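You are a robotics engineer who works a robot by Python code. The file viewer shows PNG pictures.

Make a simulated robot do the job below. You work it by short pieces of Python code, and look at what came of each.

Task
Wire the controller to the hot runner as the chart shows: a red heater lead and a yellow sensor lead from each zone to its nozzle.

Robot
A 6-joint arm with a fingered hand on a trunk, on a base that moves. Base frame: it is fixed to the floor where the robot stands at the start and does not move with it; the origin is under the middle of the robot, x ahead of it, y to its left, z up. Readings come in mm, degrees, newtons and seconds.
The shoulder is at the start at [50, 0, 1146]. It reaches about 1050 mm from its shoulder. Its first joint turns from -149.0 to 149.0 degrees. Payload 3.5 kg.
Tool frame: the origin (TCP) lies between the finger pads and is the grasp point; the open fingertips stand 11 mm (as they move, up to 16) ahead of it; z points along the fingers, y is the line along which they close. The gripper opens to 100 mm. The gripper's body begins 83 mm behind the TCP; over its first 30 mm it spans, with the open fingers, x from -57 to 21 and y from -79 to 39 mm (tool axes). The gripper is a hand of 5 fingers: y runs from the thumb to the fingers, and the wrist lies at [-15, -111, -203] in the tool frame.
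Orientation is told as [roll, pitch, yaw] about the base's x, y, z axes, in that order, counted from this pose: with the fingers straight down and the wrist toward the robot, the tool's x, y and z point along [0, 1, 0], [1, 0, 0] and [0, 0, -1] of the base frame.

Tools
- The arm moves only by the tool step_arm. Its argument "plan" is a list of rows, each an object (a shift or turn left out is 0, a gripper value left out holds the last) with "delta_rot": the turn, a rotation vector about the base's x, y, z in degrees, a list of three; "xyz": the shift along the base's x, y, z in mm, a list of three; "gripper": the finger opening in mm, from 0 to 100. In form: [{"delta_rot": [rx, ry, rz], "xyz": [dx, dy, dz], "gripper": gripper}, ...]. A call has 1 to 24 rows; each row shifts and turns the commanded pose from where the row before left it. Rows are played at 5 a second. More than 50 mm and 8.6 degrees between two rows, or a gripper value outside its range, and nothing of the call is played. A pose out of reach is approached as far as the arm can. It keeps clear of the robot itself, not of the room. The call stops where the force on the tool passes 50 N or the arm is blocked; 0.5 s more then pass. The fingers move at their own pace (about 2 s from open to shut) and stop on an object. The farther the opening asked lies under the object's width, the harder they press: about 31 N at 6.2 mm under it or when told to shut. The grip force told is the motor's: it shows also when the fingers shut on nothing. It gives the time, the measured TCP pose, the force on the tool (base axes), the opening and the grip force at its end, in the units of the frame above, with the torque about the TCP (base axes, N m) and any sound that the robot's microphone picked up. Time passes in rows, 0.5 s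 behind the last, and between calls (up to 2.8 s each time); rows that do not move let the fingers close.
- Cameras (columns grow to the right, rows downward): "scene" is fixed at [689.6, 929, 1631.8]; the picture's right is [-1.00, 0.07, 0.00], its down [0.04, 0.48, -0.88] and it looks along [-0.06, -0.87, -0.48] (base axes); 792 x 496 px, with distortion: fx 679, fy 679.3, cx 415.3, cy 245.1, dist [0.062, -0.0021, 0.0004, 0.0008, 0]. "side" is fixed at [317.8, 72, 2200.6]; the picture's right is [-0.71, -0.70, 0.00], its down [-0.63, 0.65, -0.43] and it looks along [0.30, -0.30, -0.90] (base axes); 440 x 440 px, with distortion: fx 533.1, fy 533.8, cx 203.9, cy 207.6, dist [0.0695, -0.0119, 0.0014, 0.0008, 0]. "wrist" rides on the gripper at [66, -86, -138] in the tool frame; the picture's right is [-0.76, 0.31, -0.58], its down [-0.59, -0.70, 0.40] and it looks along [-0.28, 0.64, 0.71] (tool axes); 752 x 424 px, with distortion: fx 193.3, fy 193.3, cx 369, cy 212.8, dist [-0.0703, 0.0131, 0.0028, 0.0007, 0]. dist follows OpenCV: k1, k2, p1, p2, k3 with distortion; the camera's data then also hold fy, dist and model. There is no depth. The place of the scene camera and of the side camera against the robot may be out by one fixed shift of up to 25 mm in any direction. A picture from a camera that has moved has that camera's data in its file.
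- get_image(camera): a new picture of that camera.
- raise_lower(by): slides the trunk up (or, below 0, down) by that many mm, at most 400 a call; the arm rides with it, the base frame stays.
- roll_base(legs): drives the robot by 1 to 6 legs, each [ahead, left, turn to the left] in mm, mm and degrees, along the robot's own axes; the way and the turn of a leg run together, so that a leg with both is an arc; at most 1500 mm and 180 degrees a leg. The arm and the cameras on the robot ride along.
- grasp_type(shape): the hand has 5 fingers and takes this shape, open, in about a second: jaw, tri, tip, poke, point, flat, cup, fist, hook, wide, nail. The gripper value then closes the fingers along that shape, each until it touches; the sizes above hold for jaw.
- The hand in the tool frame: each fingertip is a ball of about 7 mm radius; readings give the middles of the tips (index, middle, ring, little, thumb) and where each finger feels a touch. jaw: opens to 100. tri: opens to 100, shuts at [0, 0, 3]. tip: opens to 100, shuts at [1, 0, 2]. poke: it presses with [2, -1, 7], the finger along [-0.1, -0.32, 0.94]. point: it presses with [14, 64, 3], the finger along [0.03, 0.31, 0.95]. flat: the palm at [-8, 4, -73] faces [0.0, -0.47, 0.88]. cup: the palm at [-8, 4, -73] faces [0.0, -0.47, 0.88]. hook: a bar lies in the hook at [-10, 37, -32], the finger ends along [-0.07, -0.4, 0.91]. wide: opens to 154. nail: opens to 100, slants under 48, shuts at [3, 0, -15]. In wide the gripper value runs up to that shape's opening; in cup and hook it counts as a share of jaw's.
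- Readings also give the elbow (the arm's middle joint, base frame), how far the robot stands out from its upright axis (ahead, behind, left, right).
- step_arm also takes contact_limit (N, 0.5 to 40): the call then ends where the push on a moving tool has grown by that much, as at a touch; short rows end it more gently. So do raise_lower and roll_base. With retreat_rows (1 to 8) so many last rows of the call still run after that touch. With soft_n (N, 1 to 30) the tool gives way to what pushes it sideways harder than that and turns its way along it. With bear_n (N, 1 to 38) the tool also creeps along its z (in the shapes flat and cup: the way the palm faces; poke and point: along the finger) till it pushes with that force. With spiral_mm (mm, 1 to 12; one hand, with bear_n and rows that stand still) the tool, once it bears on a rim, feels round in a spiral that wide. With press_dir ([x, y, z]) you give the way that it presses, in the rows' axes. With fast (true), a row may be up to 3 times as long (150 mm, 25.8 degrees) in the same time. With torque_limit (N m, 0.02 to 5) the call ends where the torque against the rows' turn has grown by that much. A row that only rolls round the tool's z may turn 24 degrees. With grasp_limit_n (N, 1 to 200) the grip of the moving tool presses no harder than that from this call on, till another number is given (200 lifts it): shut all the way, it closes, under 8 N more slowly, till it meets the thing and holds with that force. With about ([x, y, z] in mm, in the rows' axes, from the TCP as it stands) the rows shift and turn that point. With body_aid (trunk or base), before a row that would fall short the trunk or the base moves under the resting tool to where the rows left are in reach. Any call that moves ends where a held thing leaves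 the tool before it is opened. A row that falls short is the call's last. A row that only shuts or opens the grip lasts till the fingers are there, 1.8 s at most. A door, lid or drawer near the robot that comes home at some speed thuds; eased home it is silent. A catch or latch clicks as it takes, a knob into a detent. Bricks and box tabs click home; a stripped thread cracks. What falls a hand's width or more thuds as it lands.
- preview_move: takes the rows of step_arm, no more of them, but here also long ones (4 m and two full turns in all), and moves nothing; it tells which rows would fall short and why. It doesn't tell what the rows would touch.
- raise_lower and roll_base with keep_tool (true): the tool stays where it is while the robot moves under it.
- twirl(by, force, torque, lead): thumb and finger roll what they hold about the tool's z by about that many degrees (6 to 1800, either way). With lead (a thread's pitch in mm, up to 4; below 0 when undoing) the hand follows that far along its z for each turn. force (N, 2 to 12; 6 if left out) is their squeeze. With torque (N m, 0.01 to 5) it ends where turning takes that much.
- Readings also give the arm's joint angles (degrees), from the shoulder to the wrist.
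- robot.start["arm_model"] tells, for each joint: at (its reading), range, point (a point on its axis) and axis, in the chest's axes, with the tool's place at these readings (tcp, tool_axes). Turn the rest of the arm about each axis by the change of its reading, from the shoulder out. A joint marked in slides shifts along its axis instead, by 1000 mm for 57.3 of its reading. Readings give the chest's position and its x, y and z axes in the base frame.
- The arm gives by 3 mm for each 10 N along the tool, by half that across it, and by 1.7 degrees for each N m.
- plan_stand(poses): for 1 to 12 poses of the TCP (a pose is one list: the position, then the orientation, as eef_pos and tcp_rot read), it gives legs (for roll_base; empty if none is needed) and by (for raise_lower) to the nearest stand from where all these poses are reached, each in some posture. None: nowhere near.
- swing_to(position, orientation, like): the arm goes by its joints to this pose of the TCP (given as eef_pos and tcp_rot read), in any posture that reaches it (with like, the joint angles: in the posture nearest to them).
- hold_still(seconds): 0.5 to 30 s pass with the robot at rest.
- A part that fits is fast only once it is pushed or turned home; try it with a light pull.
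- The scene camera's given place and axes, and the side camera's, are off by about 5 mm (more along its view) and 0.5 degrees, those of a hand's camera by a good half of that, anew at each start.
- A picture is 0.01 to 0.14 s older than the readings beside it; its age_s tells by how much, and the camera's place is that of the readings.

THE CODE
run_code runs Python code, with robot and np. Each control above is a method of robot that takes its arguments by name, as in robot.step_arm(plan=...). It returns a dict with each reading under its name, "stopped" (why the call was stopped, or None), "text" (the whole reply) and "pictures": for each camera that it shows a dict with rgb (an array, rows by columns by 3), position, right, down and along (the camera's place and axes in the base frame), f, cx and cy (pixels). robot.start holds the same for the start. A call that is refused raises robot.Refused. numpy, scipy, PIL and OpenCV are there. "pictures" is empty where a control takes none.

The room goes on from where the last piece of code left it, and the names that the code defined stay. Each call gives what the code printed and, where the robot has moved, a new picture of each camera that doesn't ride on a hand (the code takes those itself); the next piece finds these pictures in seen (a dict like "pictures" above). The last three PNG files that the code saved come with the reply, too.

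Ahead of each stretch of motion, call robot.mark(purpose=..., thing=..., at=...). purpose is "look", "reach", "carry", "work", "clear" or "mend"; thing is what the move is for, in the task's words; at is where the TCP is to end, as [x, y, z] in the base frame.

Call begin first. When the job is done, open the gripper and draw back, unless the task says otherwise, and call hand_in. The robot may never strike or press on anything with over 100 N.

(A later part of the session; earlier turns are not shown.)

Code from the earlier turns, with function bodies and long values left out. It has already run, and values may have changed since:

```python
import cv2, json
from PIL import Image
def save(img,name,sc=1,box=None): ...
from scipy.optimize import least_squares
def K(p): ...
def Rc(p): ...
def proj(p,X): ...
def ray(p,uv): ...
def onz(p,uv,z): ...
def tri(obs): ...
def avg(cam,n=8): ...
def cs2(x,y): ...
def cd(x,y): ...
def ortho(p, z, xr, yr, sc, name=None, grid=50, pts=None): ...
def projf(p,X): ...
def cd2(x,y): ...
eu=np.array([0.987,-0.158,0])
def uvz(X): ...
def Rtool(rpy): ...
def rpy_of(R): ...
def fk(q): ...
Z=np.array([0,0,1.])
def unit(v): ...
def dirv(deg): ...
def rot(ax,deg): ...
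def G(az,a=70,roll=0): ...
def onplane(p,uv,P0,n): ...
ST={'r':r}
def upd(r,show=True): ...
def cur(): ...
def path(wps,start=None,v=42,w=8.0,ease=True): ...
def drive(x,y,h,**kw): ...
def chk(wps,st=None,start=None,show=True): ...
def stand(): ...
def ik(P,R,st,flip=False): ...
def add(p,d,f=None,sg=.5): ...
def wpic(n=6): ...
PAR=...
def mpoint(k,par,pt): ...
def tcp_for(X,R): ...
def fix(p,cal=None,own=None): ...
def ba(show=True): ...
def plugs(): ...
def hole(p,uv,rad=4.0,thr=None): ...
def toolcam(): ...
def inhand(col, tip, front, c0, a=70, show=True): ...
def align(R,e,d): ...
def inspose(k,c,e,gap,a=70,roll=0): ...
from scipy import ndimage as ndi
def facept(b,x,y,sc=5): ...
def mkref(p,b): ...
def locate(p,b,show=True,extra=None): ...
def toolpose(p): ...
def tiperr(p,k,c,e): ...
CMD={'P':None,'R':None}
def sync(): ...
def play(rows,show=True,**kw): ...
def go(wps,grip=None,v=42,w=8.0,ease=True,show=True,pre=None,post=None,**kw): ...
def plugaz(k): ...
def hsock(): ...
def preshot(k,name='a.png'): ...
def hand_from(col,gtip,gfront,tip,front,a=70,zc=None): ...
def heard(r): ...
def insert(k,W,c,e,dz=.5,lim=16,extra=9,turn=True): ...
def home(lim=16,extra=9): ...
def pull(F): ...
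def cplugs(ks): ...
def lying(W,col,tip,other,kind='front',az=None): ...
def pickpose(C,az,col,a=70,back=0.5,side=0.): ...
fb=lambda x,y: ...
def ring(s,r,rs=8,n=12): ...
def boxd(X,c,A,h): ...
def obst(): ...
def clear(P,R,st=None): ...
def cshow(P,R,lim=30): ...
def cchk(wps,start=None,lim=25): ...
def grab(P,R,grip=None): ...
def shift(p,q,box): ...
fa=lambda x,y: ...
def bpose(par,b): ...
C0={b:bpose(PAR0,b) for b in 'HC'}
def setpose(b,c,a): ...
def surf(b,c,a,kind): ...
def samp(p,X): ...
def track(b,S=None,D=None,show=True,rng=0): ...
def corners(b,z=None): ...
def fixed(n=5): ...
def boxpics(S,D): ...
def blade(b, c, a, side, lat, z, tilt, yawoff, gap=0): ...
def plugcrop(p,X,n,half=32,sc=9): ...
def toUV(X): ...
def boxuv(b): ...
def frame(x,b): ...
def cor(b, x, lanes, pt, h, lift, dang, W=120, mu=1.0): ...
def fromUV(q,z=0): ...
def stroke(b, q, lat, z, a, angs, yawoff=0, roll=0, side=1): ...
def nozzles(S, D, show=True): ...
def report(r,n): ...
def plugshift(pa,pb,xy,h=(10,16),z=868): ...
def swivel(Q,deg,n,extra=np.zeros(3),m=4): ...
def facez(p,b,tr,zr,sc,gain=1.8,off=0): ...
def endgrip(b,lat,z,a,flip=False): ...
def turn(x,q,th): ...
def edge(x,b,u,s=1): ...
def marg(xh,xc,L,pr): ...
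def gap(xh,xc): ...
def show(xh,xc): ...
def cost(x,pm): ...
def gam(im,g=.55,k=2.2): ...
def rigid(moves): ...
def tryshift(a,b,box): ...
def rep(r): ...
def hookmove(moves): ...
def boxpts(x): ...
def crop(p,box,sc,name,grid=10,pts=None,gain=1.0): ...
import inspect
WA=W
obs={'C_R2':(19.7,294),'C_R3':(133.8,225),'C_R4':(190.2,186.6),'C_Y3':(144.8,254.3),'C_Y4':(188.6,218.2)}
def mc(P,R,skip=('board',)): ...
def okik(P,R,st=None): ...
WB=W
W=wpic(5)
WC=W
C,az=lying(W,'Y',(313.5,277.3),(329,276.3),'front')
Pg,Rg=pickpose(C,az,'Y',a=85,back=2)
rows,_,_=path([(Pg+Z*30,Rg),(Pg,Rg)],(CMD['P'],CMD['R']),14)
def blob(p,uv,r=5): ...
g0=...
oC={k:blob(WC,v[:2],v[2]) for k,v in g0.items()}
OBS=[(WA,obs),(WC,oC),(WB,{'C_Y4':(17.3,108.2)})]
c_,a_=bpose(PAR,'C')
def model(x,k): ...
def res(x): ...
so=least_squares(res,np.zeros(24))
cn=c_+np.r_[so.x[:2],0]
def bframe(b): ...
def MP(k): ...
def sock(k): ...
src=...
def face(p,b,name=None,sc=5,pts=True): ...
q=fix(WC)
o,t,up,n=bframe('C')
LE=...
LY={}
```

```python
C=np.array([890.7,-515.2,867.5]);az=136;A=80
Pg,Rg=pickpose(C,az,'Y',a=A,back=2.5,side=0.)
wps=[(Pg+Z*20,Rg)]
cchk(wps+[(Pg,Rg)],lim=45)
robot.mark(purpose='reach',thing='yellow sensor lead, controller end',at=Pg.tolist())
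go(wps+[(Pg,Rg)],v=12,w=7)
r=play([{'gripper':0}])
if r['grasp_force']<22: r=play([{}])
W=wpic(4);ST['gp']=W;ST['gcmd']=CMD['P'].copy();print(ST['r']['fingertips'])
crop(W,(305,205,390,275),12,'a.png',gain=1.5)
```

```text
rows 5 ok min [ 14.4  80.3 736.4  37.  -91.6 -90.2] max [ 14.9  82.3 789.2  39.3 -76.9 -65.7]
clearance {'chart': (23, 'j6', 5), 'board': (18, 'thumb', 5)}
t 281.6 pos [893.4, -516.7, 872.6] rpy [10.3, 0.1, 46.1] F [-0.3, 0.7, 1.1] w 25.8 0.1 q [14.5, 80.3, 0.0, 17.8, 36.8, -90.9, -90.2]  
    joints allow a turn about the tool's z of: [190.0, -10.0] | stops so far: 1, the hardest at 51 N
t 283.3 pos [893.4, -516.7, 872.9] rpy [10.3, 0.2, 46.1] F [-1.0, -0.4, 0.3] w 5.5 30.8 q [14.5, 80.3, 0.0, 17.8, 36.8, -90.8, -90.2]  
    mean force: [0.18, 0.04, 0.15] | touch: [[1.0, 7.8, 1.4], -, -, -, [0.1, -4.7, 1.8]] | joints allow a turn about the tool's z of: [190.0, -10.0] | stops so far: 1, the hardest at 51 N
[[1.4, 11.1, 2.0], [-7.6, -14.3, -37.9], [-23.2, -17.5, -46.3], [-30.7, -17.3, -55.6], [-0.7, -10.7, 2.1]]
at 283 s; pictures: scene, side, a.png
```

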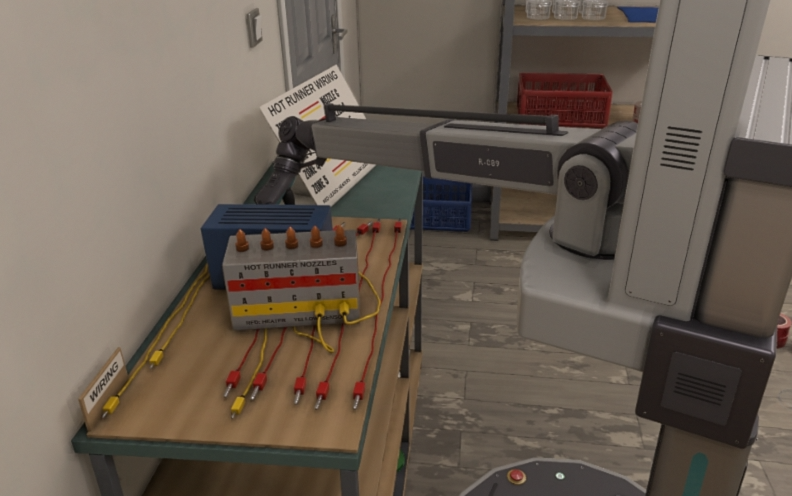

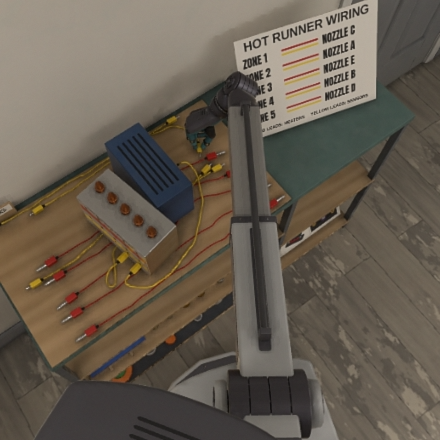

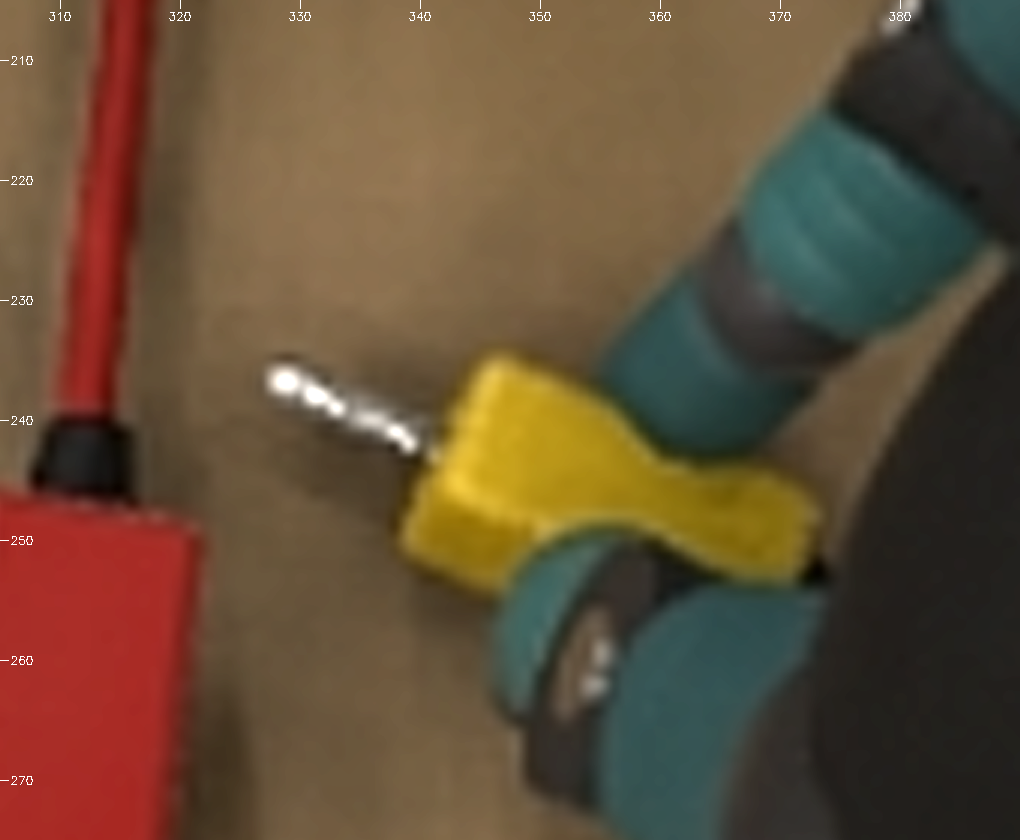

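```python
GT,GF=(327.2,236.0),(341.5,243.0)
HC,HE=hand_from('Y',GT,GF,GT,GF,A)
k='C_Y4';Pi,Ri=inspose(k,HC,HE,10,A);X,n=sock(k);P,R=cur()
wps=[(P+np.array([4,2,20]),G(130,A)),(Pi+n*32-Z*3-eu*14,G(98,A)),(Pi+n*8,Ri),(Pi,Ri)]
cchk(wps,lim=40)
robot.mark(purpose='carry',thing='yellow sensor plug to zone 5',at=Pi.tolist())
go(wps,v=16,w=7)
W=preshot(k)
```

```text
c0 [ 0.7 -0.9  5.9] len 14.1 finger mid y 0.20000000000000018
fwd,lat,up,yaw,pitch [ 0.1 -0.3 -0.1 -2.7 -0.4] res [ 0.2 -0.2 -0.3  0.2] c [ 0.5 -0.8  6.8] tip [28.  -2.2 11.8]
rows 9 ok min [  4.5  80.3 678.6  28.7 -90.6 -90.1] max [ 14.4  82.1 789.5  38.6 -53.8 -32.2]
clearance {'chart': (23, 'j6', 0), 'board': (18, 'thumb', 0), 'C': (30, 'kn', 9)}
t 285.8 pos [969.6, -436.1, 911.0] rpy [10.8, 0.2, -10.3] F [-0.1, -0.3, 0.1] w 4.6 30.8 q [4.7, 81.9, 0.0, 11.4, 28.5, -53.8, -32.1]  
    touch: [[0.4, 7.8, 3.2], -, -, -, [1.4, -4.8, 2.4]] | joints allow a turn about the tool's z of: [130.0, -70.0] | stops so far: 1, the hardest at 51 N
own [0.18, 0.15, 0.2, -0.02, 0.05, -0.02] corr -0.22
[[1.4, 11.1, 2.0], [-8.2, -14.3, -48.9], [-23.1, -19.0, -54.5], [-31.0, -17.3, -63.2], [-0.7, -10.7, 2.1]]
at 286 s; pictures: scene, side, a.png
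```

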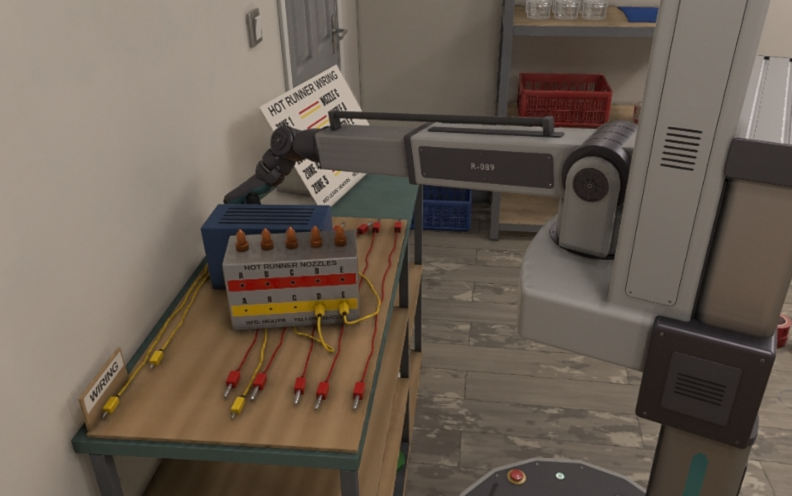

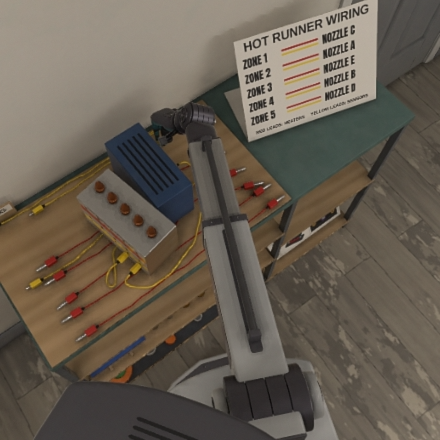

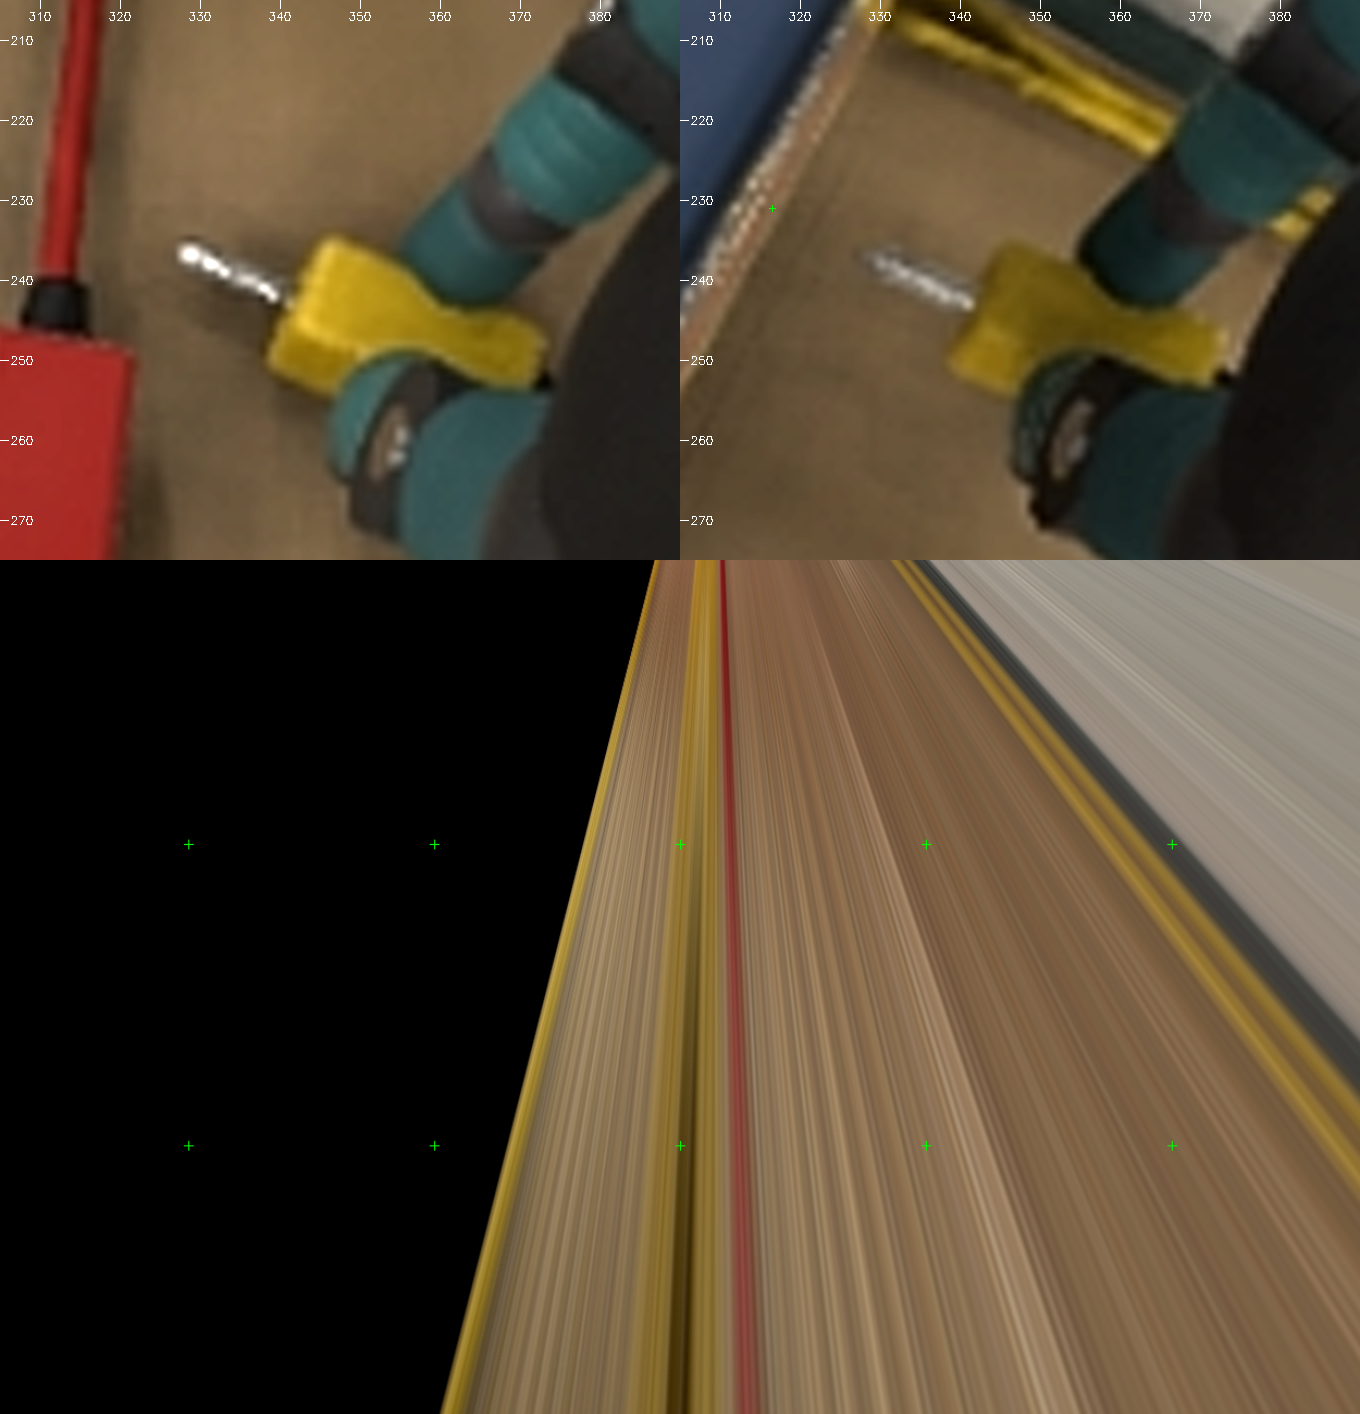

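```python
W['own']=None
o,t,up,n=bframe('C');top=[o+up*(PAR['Ct']-935)+t*s-n*d for s in (-119,-60,0,60,119) for d in (0,54,108.5)]+[o+up*(PAR['Cb']-935)+t*119]
crop(W,(150,0,450,424),3.2,'a.png',gain=1.5,pts=proj(fix(W),top+[MP(k)]))
WD=W
Image.fromarray(cv2.resize(np.clip(W['rgb']*1.3,0,255).astype(np.uint8),None,fx=1.9,fy=1.9,interpolation=cv2.INTER_CUBIC)).save('b.png')
crop(WC,(300,20,400,190),7,'c.png',gain=1.5,pts=proj(fix(WC),top+[MP(k)]))
```

```text
at 286 s; pictures: a.png, b.png, c.png
```

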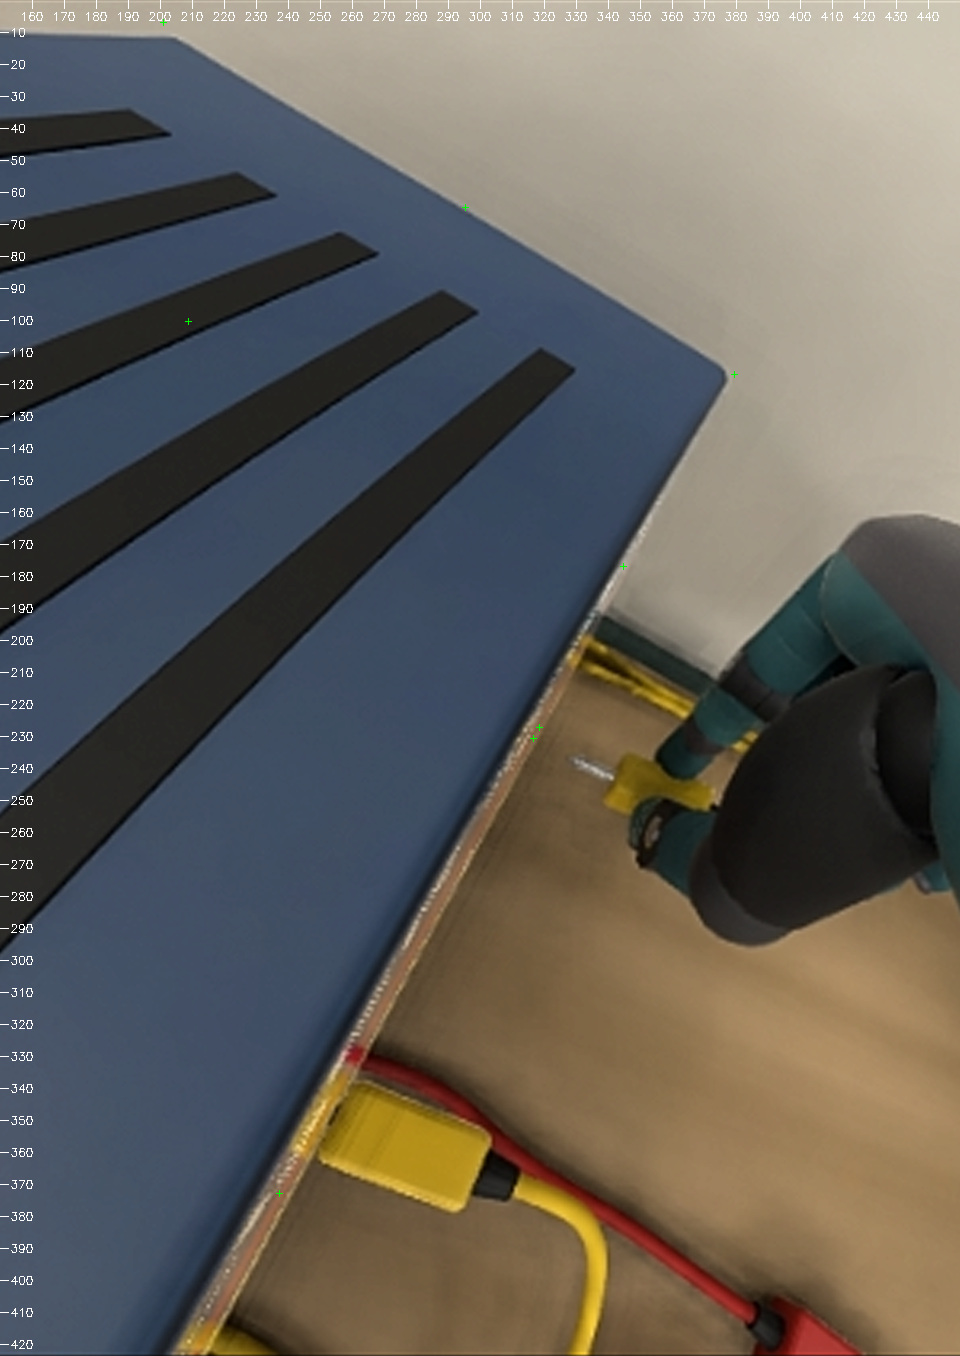

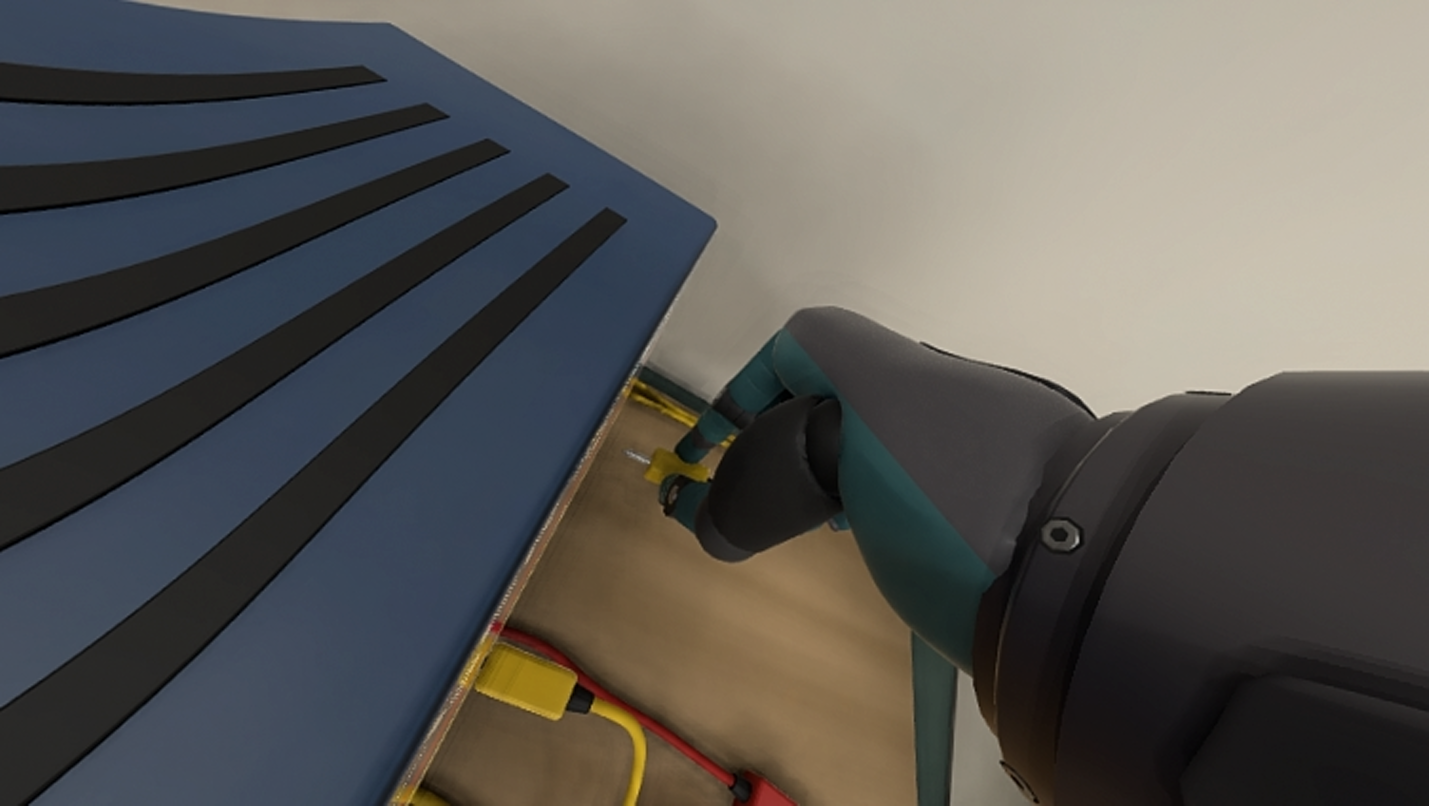

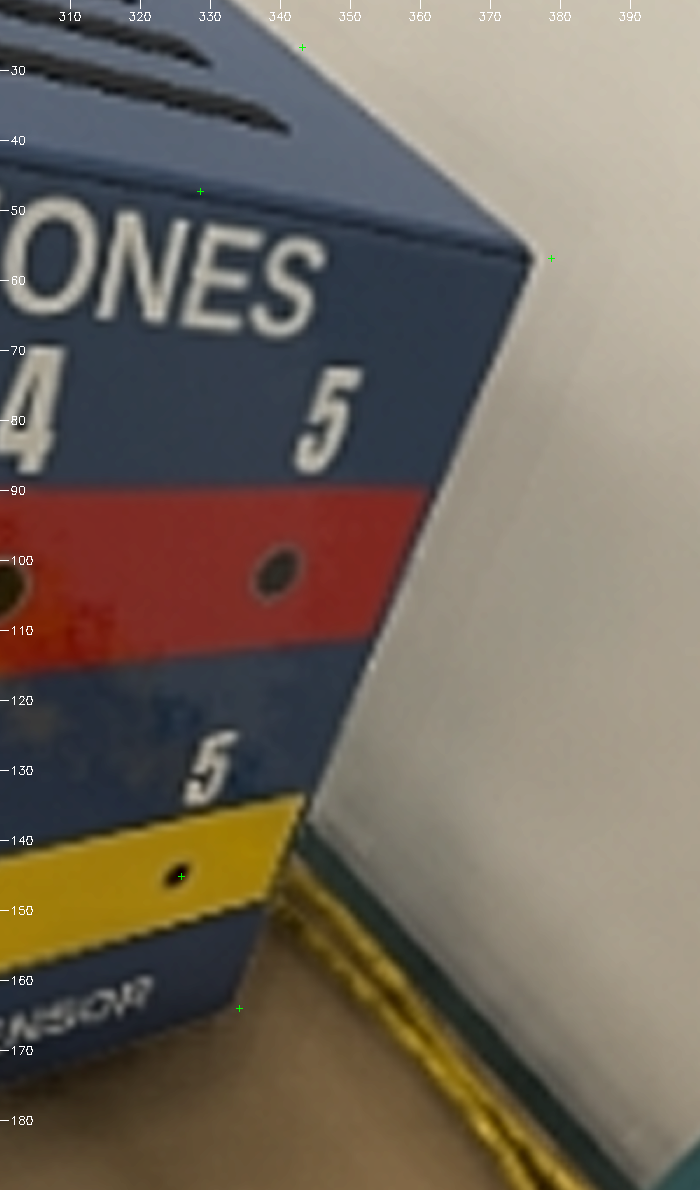

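```python
def plugpts(k,out=0):
    X,n=sock(k);o,t,up,n=bframe(k[0]);h=7.3 if k[2]=='Y' else 8.7
    return [X+n*(d+out)+t*i*h+up*j*h for d in (0,28) for i in (-1,1) for j in (-1,1)]+[X+n*(36.5+out)]
crop(WD,(235,325,325,390),14,'a.png',gain=1.6,pts=proj(fix(WD),plugpts('C_Y2')))
crop(WA,(45,285,150,345),12,'b.png',gain=1.6,pts=proj(fix(WA,own=so.x[6:12]),plugpts('C_Y2')))
crop(WC,(230,150,290,205),16,'c.png',gain=1.6,pts=proj(fix(WC),plugpts('C_Y2')))
```

```text
at 286 s; pictures: a.png, b.png, c.png
```

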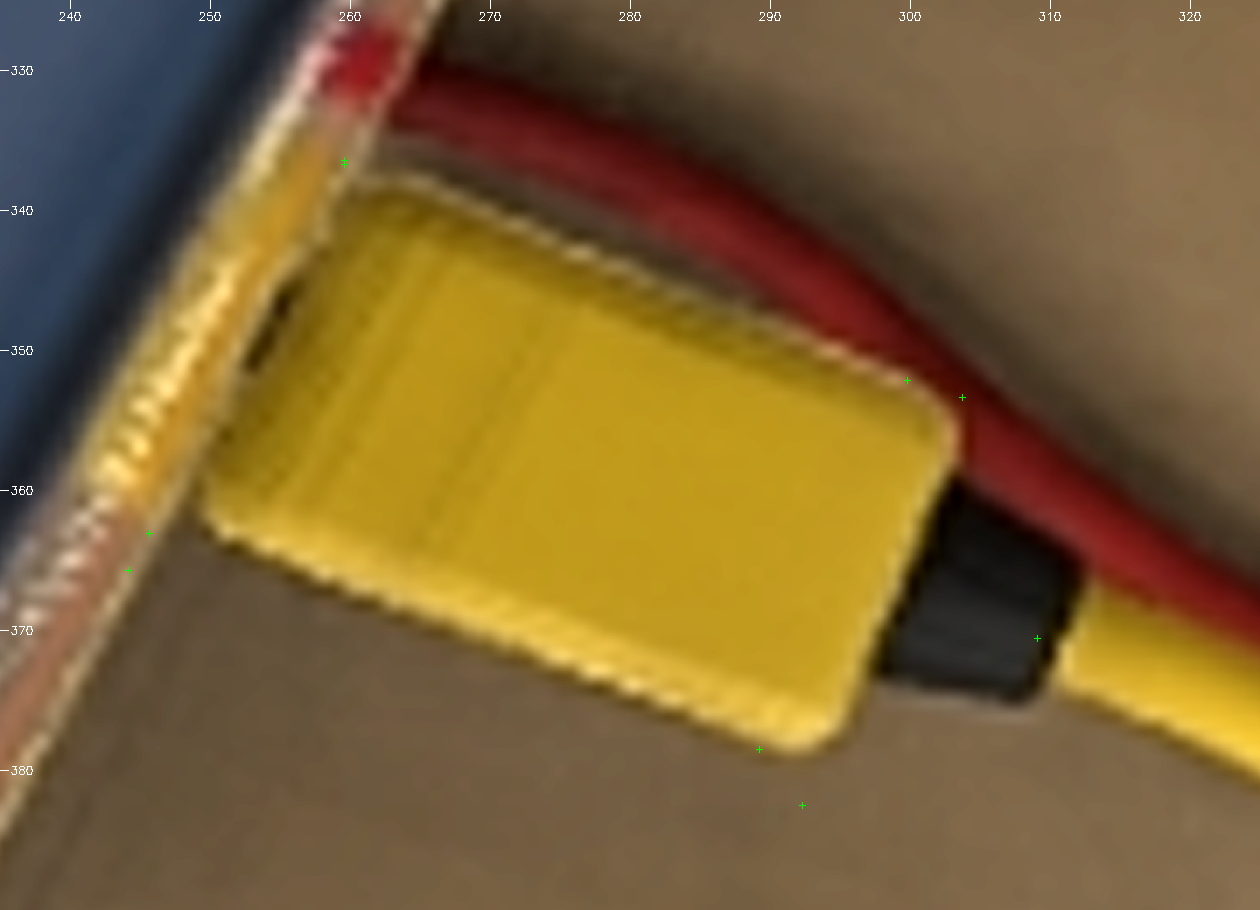

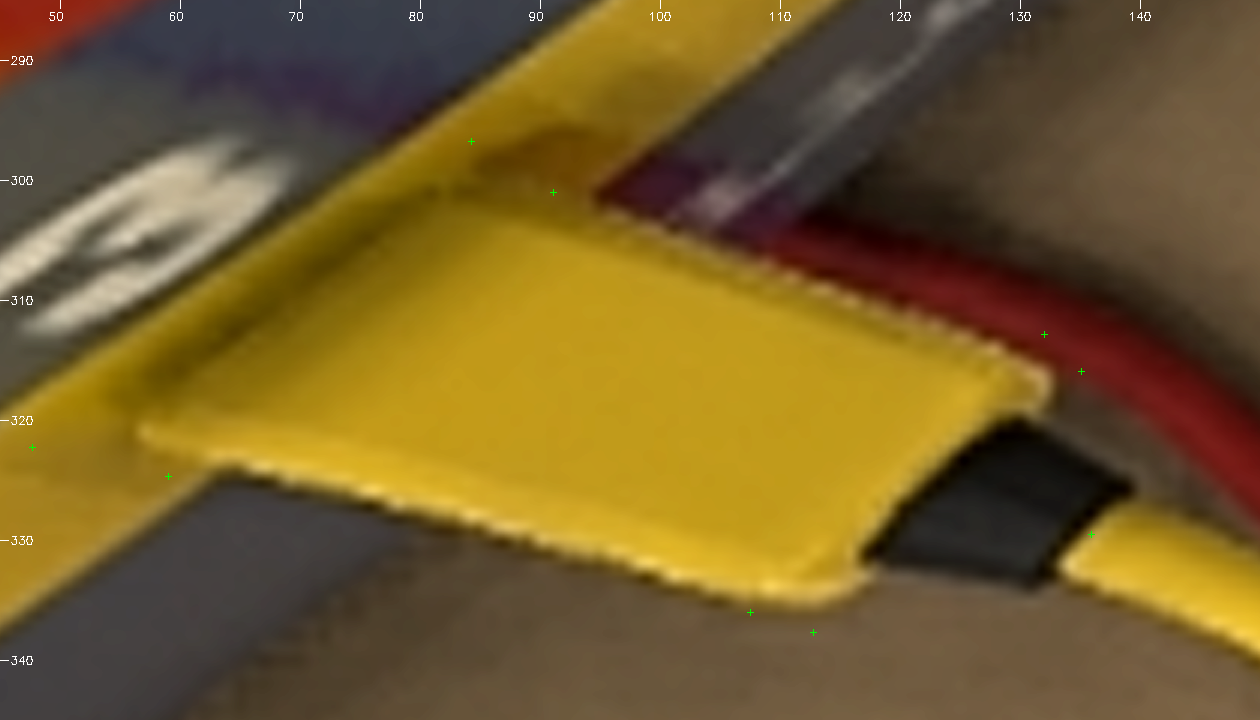

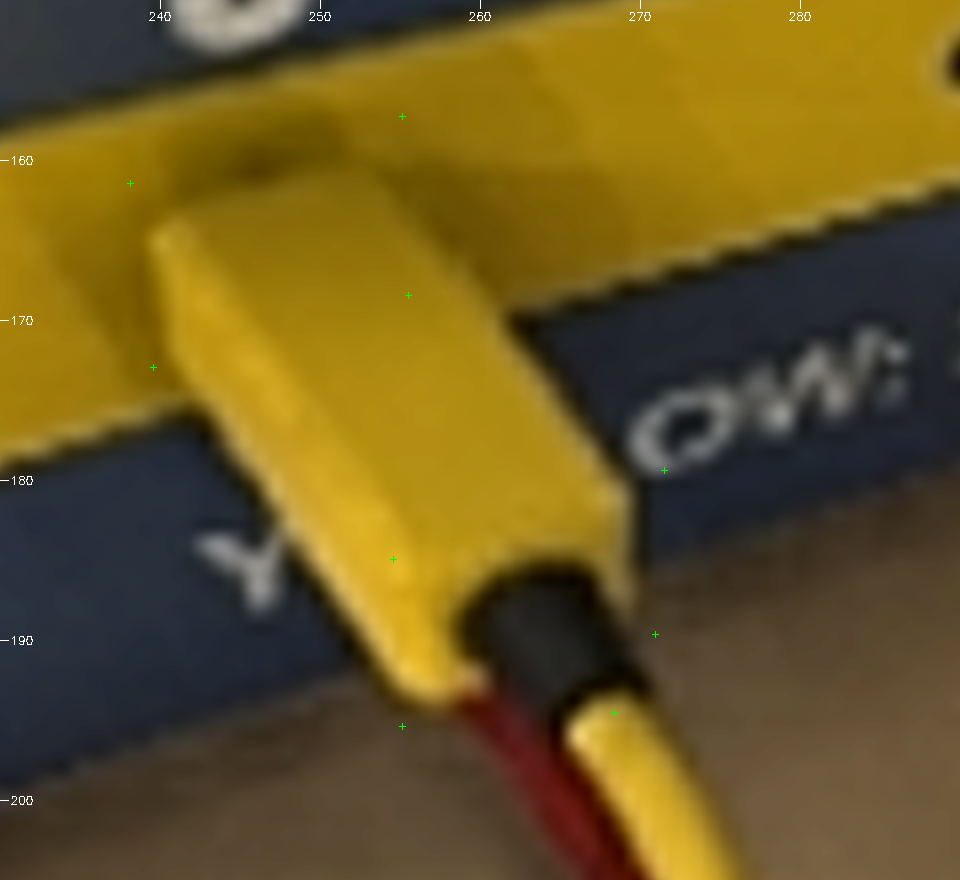

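```python
HC,HE=hand_from('Y',GT,GF,(327.4,236.4),(341.5,243.1),A)
ok=insert(k,WD,HC,HE,dz=0.2);print(ok)
```

```text
c0 [ 0.7 -0.9  5.9] len 14.1 finger mid y 0.20000000000000018
fwd,lat,up,yaw,pitch [-0.1 -0.3 -0.1 -3.2 -0.4] res [ 0.  -0.4  0.   0.4] c [ 0.3 -0.8  6.8] tip [27.8 -2.3 11.9]
C_Y4 tip: right 0.50 up -1.12 gap 10.67 | axis right -0.2 up 0.4 deg
t 287.3 pos [968.3, -424.7, 912.6] rpy [11.2, 0.2, -10.3] F [-0.5, -3.1, 0.5] w 4.7 30.4 q [3.9, 81.9, 0.0, 11.0, 28.4, -53.6, -31.2]  
    touch: [[0.8, 7.7, 2.5], -, -, -, [0.9, -4.9, 1.5]] | joints allow a turn about the tool's z of: [130.0, -80.0] | stops so far: 1, the hardest at 51 N
depth 0.7
t 289.6 pos [970.7, -410.5, 911.4] rpy [11.1, -0.2, -10.8] F [-0.6, -4.7, 0.2] w 5.2 31.0 q [2.8, 81.9, 0.0, 10.7, 27.5, -52.6, -29.5] STOP: stopped in row 8: the force on the tool changed by as much as was asked; the commanded pose now lies on the row's line, as far along as the tool got
    touch: [[0.3, 8.1, 3.5], -, -, -, [-5.2, -3.7, 0.7]] | joints allow a turn about the tool's z of: [140.0, -80.0] | stops so far: 1, the hardest at 51 N | stopped in row 8: the force on the tool changed by as much as was asked; the commanded pose now lies on the row's line, as far along as the tool got
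depth 15.1 F 4.735333381076114 []
False
at 290 s; pictures: scene, side
```

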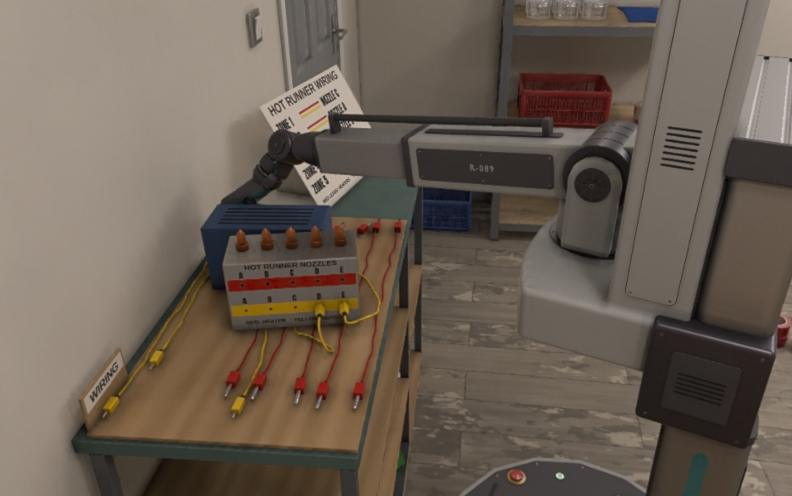

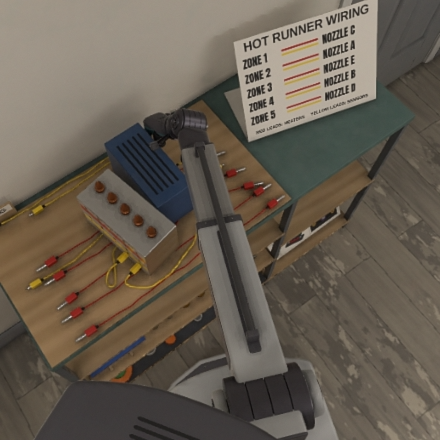

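```python
W=wpic(5);WE=W;print(ST['r']['text'])
o,t,up,n=bframe('C');top=[o+up*(PAR['Ct']-935)+t*s-n*d for s in (-119,-60,0,60,119) for d in (0,54,108.5)]
crop(W,(305,205,390,275),12,'a.png',gain=2.0,pts=proj(fix(W),[MP(k)]))
crop(W,(150,0,450,424),3.2,'b.png',gain=1.5,pts=proj(fix(W),top+[MP(k)]))
P_=dict(PAR);S,D=fixed(4);track('C',S,D);PAR.update(P_)
```

```text
t: 289.6
eef_pos: [970.7, -410.5, 911.4]
tcp_rot: [11.1, -0.2, -10.8]
force: [-0.6, -4.7, 0.2]
moment: [0.04, 0.01, -0.14]
grip_width: 5.2
grasp_force: 31.0
shape: tip
fingertips: [[0.2, 12.5, 2.5], [-8.2, -14.3, -48.9], [-23.1, -19.0, -54.5], [-31.0, -17.3, -63.2], [-6.0, -8.8, 0.7]]
touch: [[0.3, 8.1, 3.5], -, -, -, [-5.2, -3.7, 0.7]]
joint angles: [2.8, 81.9, 0.0, 10.7, 27.5, -52.6, -29.5]
elbow: [768.8, -389.7, 1122.1]
joints allow a turn about the tool's z of: [140.0, -80.0]
trunk travel left (down, up): [-699.0, 11.0]
robot x, y, heading: [252.5, -59.9, -30.0]
stands out: [848.0, 326.0, 310.0, 310.0]
chest position: [253.0, -60.5, 1203.3]
chest axes: [[0.8659, -0.5001, 0.0002], [0.5001, 0.8659, -0.0001], [-0.0001, 0.0002, 1.0]]
stops so far: 1, the hardest at 51 N
stopped in row 8: the force on the tool changed by as much as was asked; the commanded pose now lies on the row's line, as far along as the tool got
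C centre [ 893.4 -332.4] az -97.3 | moved 41.7 mm (u 17.1, v 38.0), turned 17.3 res 0.017
at 290 s; pictures: a.png, b.png
```

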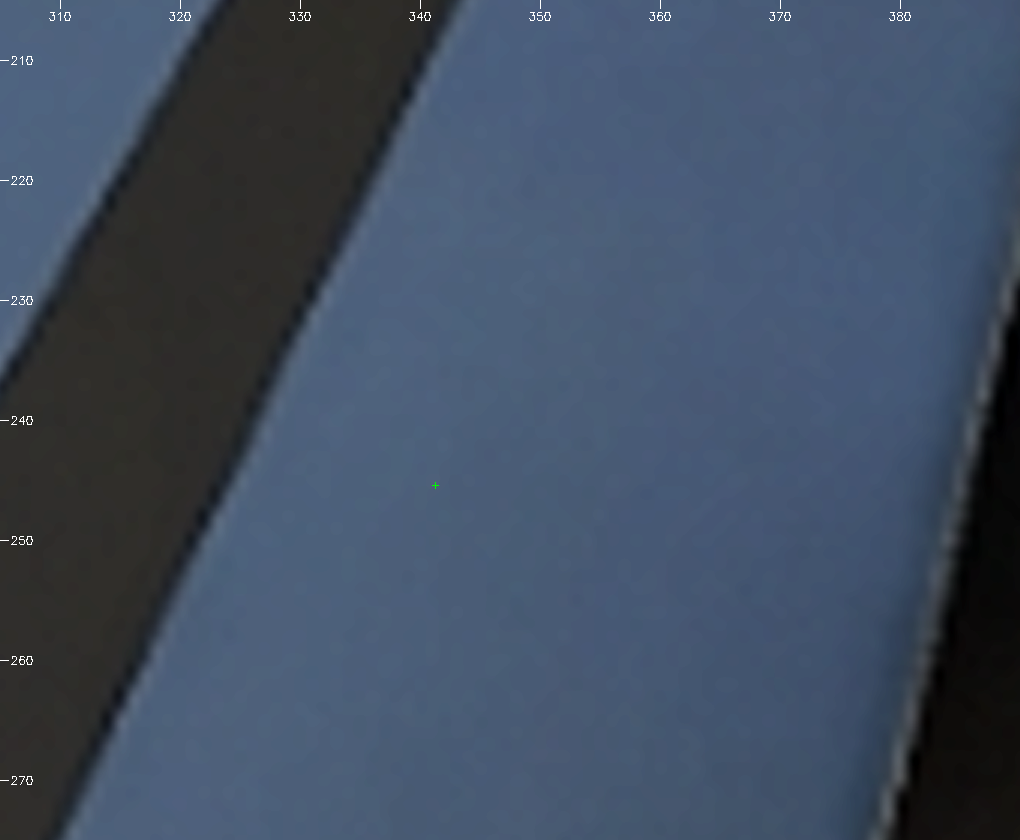

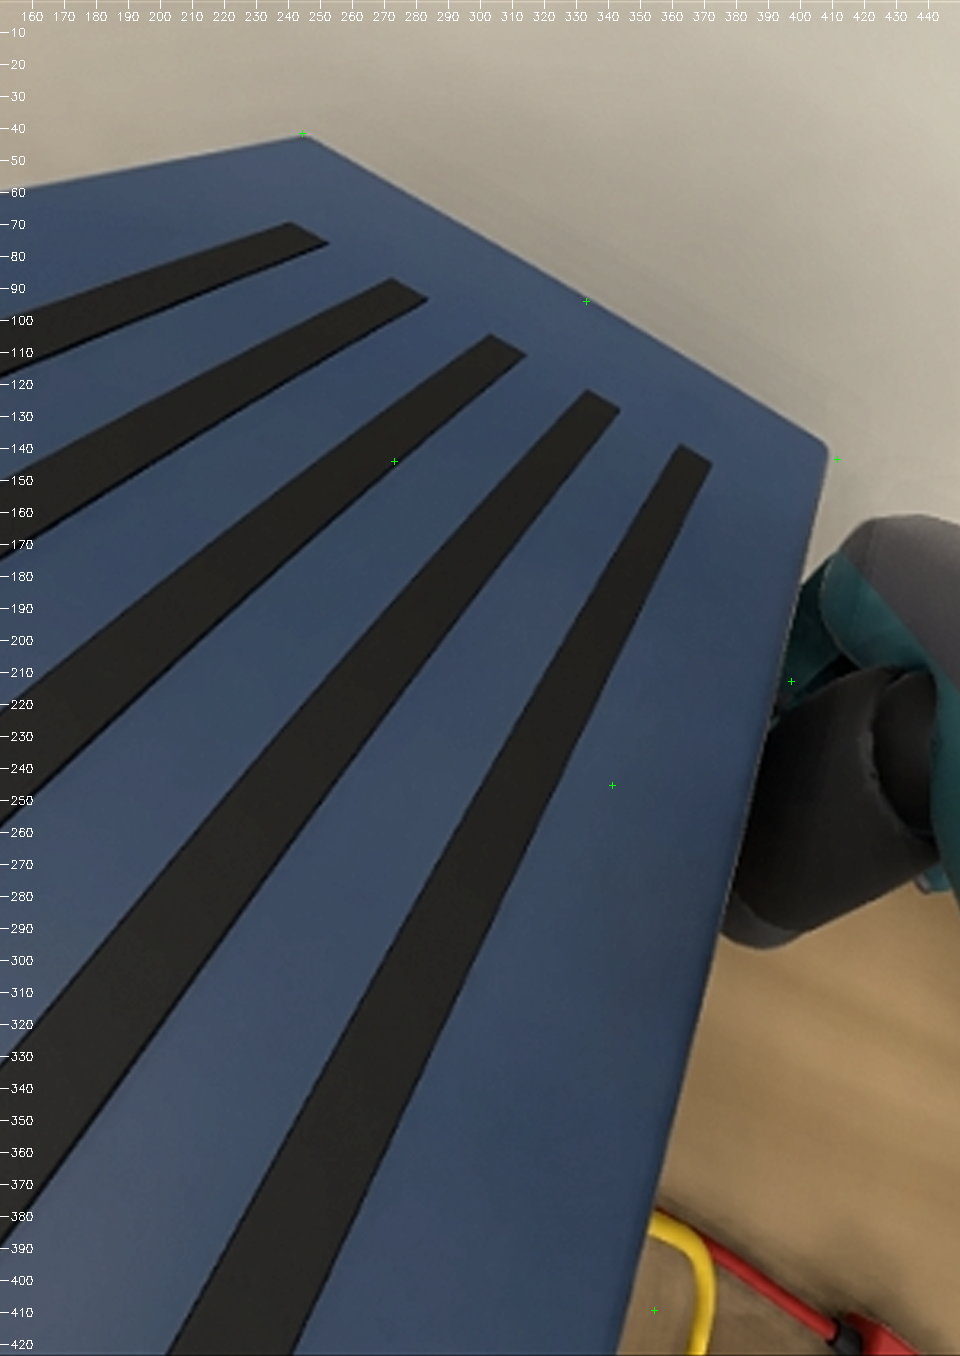

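```python
sync();P,R=cur();X,n=sock(k);t=np.cross(Z,n)
pv=P+R@np.array([-2.5,2,2.]);M=rot(t,13);Rn=M@R;print(Rn[:,2],R[:,2])
if Rn[:,2]@(-n)<R[:,2]@(-n): M=rot(t,-13);Rn=M@R
Pn=pv+M@(P-pv)+n*1.5
robot.mark(purpose='mend',thing='yellow sensor plug in zone 5',at=Pn.tolist())
go([(Pn,Rn)],w=4.5,ease=False)
W=wpic(5);WF=W;print(ST['r']['fingertips'],ST['r']['moment'])
crop(W,(305,205,390,275),12,'a.png',gain=2.0,pts=proj(fix(W),[MP(k)]))
crop(W,(150,0,450,424),3.2,'b.png',gain=1.5,pts=proj(fix(W),top+[MP(k)]))
```

```text
[ 0.1  0.4 -0.9] [ 0.   0.2 -1. ]
t 290.6 pos [970.8, -412.7, 912.2] rpy [23.8, 0.8, -10.5] F [-1.1, -3.5, -0.8] w 5.2 31.0 q [6.2, 80.8, 0.0, 12.0, 39.4, -59.6, -31.5]  
    touch: [[0.8, 8.0, 2.7], -, -, -, [-5.0, -3.8, 1.7]] | joints allow a turn about the tool's z of: [130.0, -50.0] | stops so far: 1, the hardest at 51 N
[[0.2, 12.5, 2.5], [-8.2, -14.3, -48.9], [-23.1, -19.0, -54.5], [-31.0, -17.3, -63.2], [-4.4, -7.7, 0.8]] [-0.09, 0.0, -0.11]
at 291 s; pictures: scene, side, a.png, b.png
```

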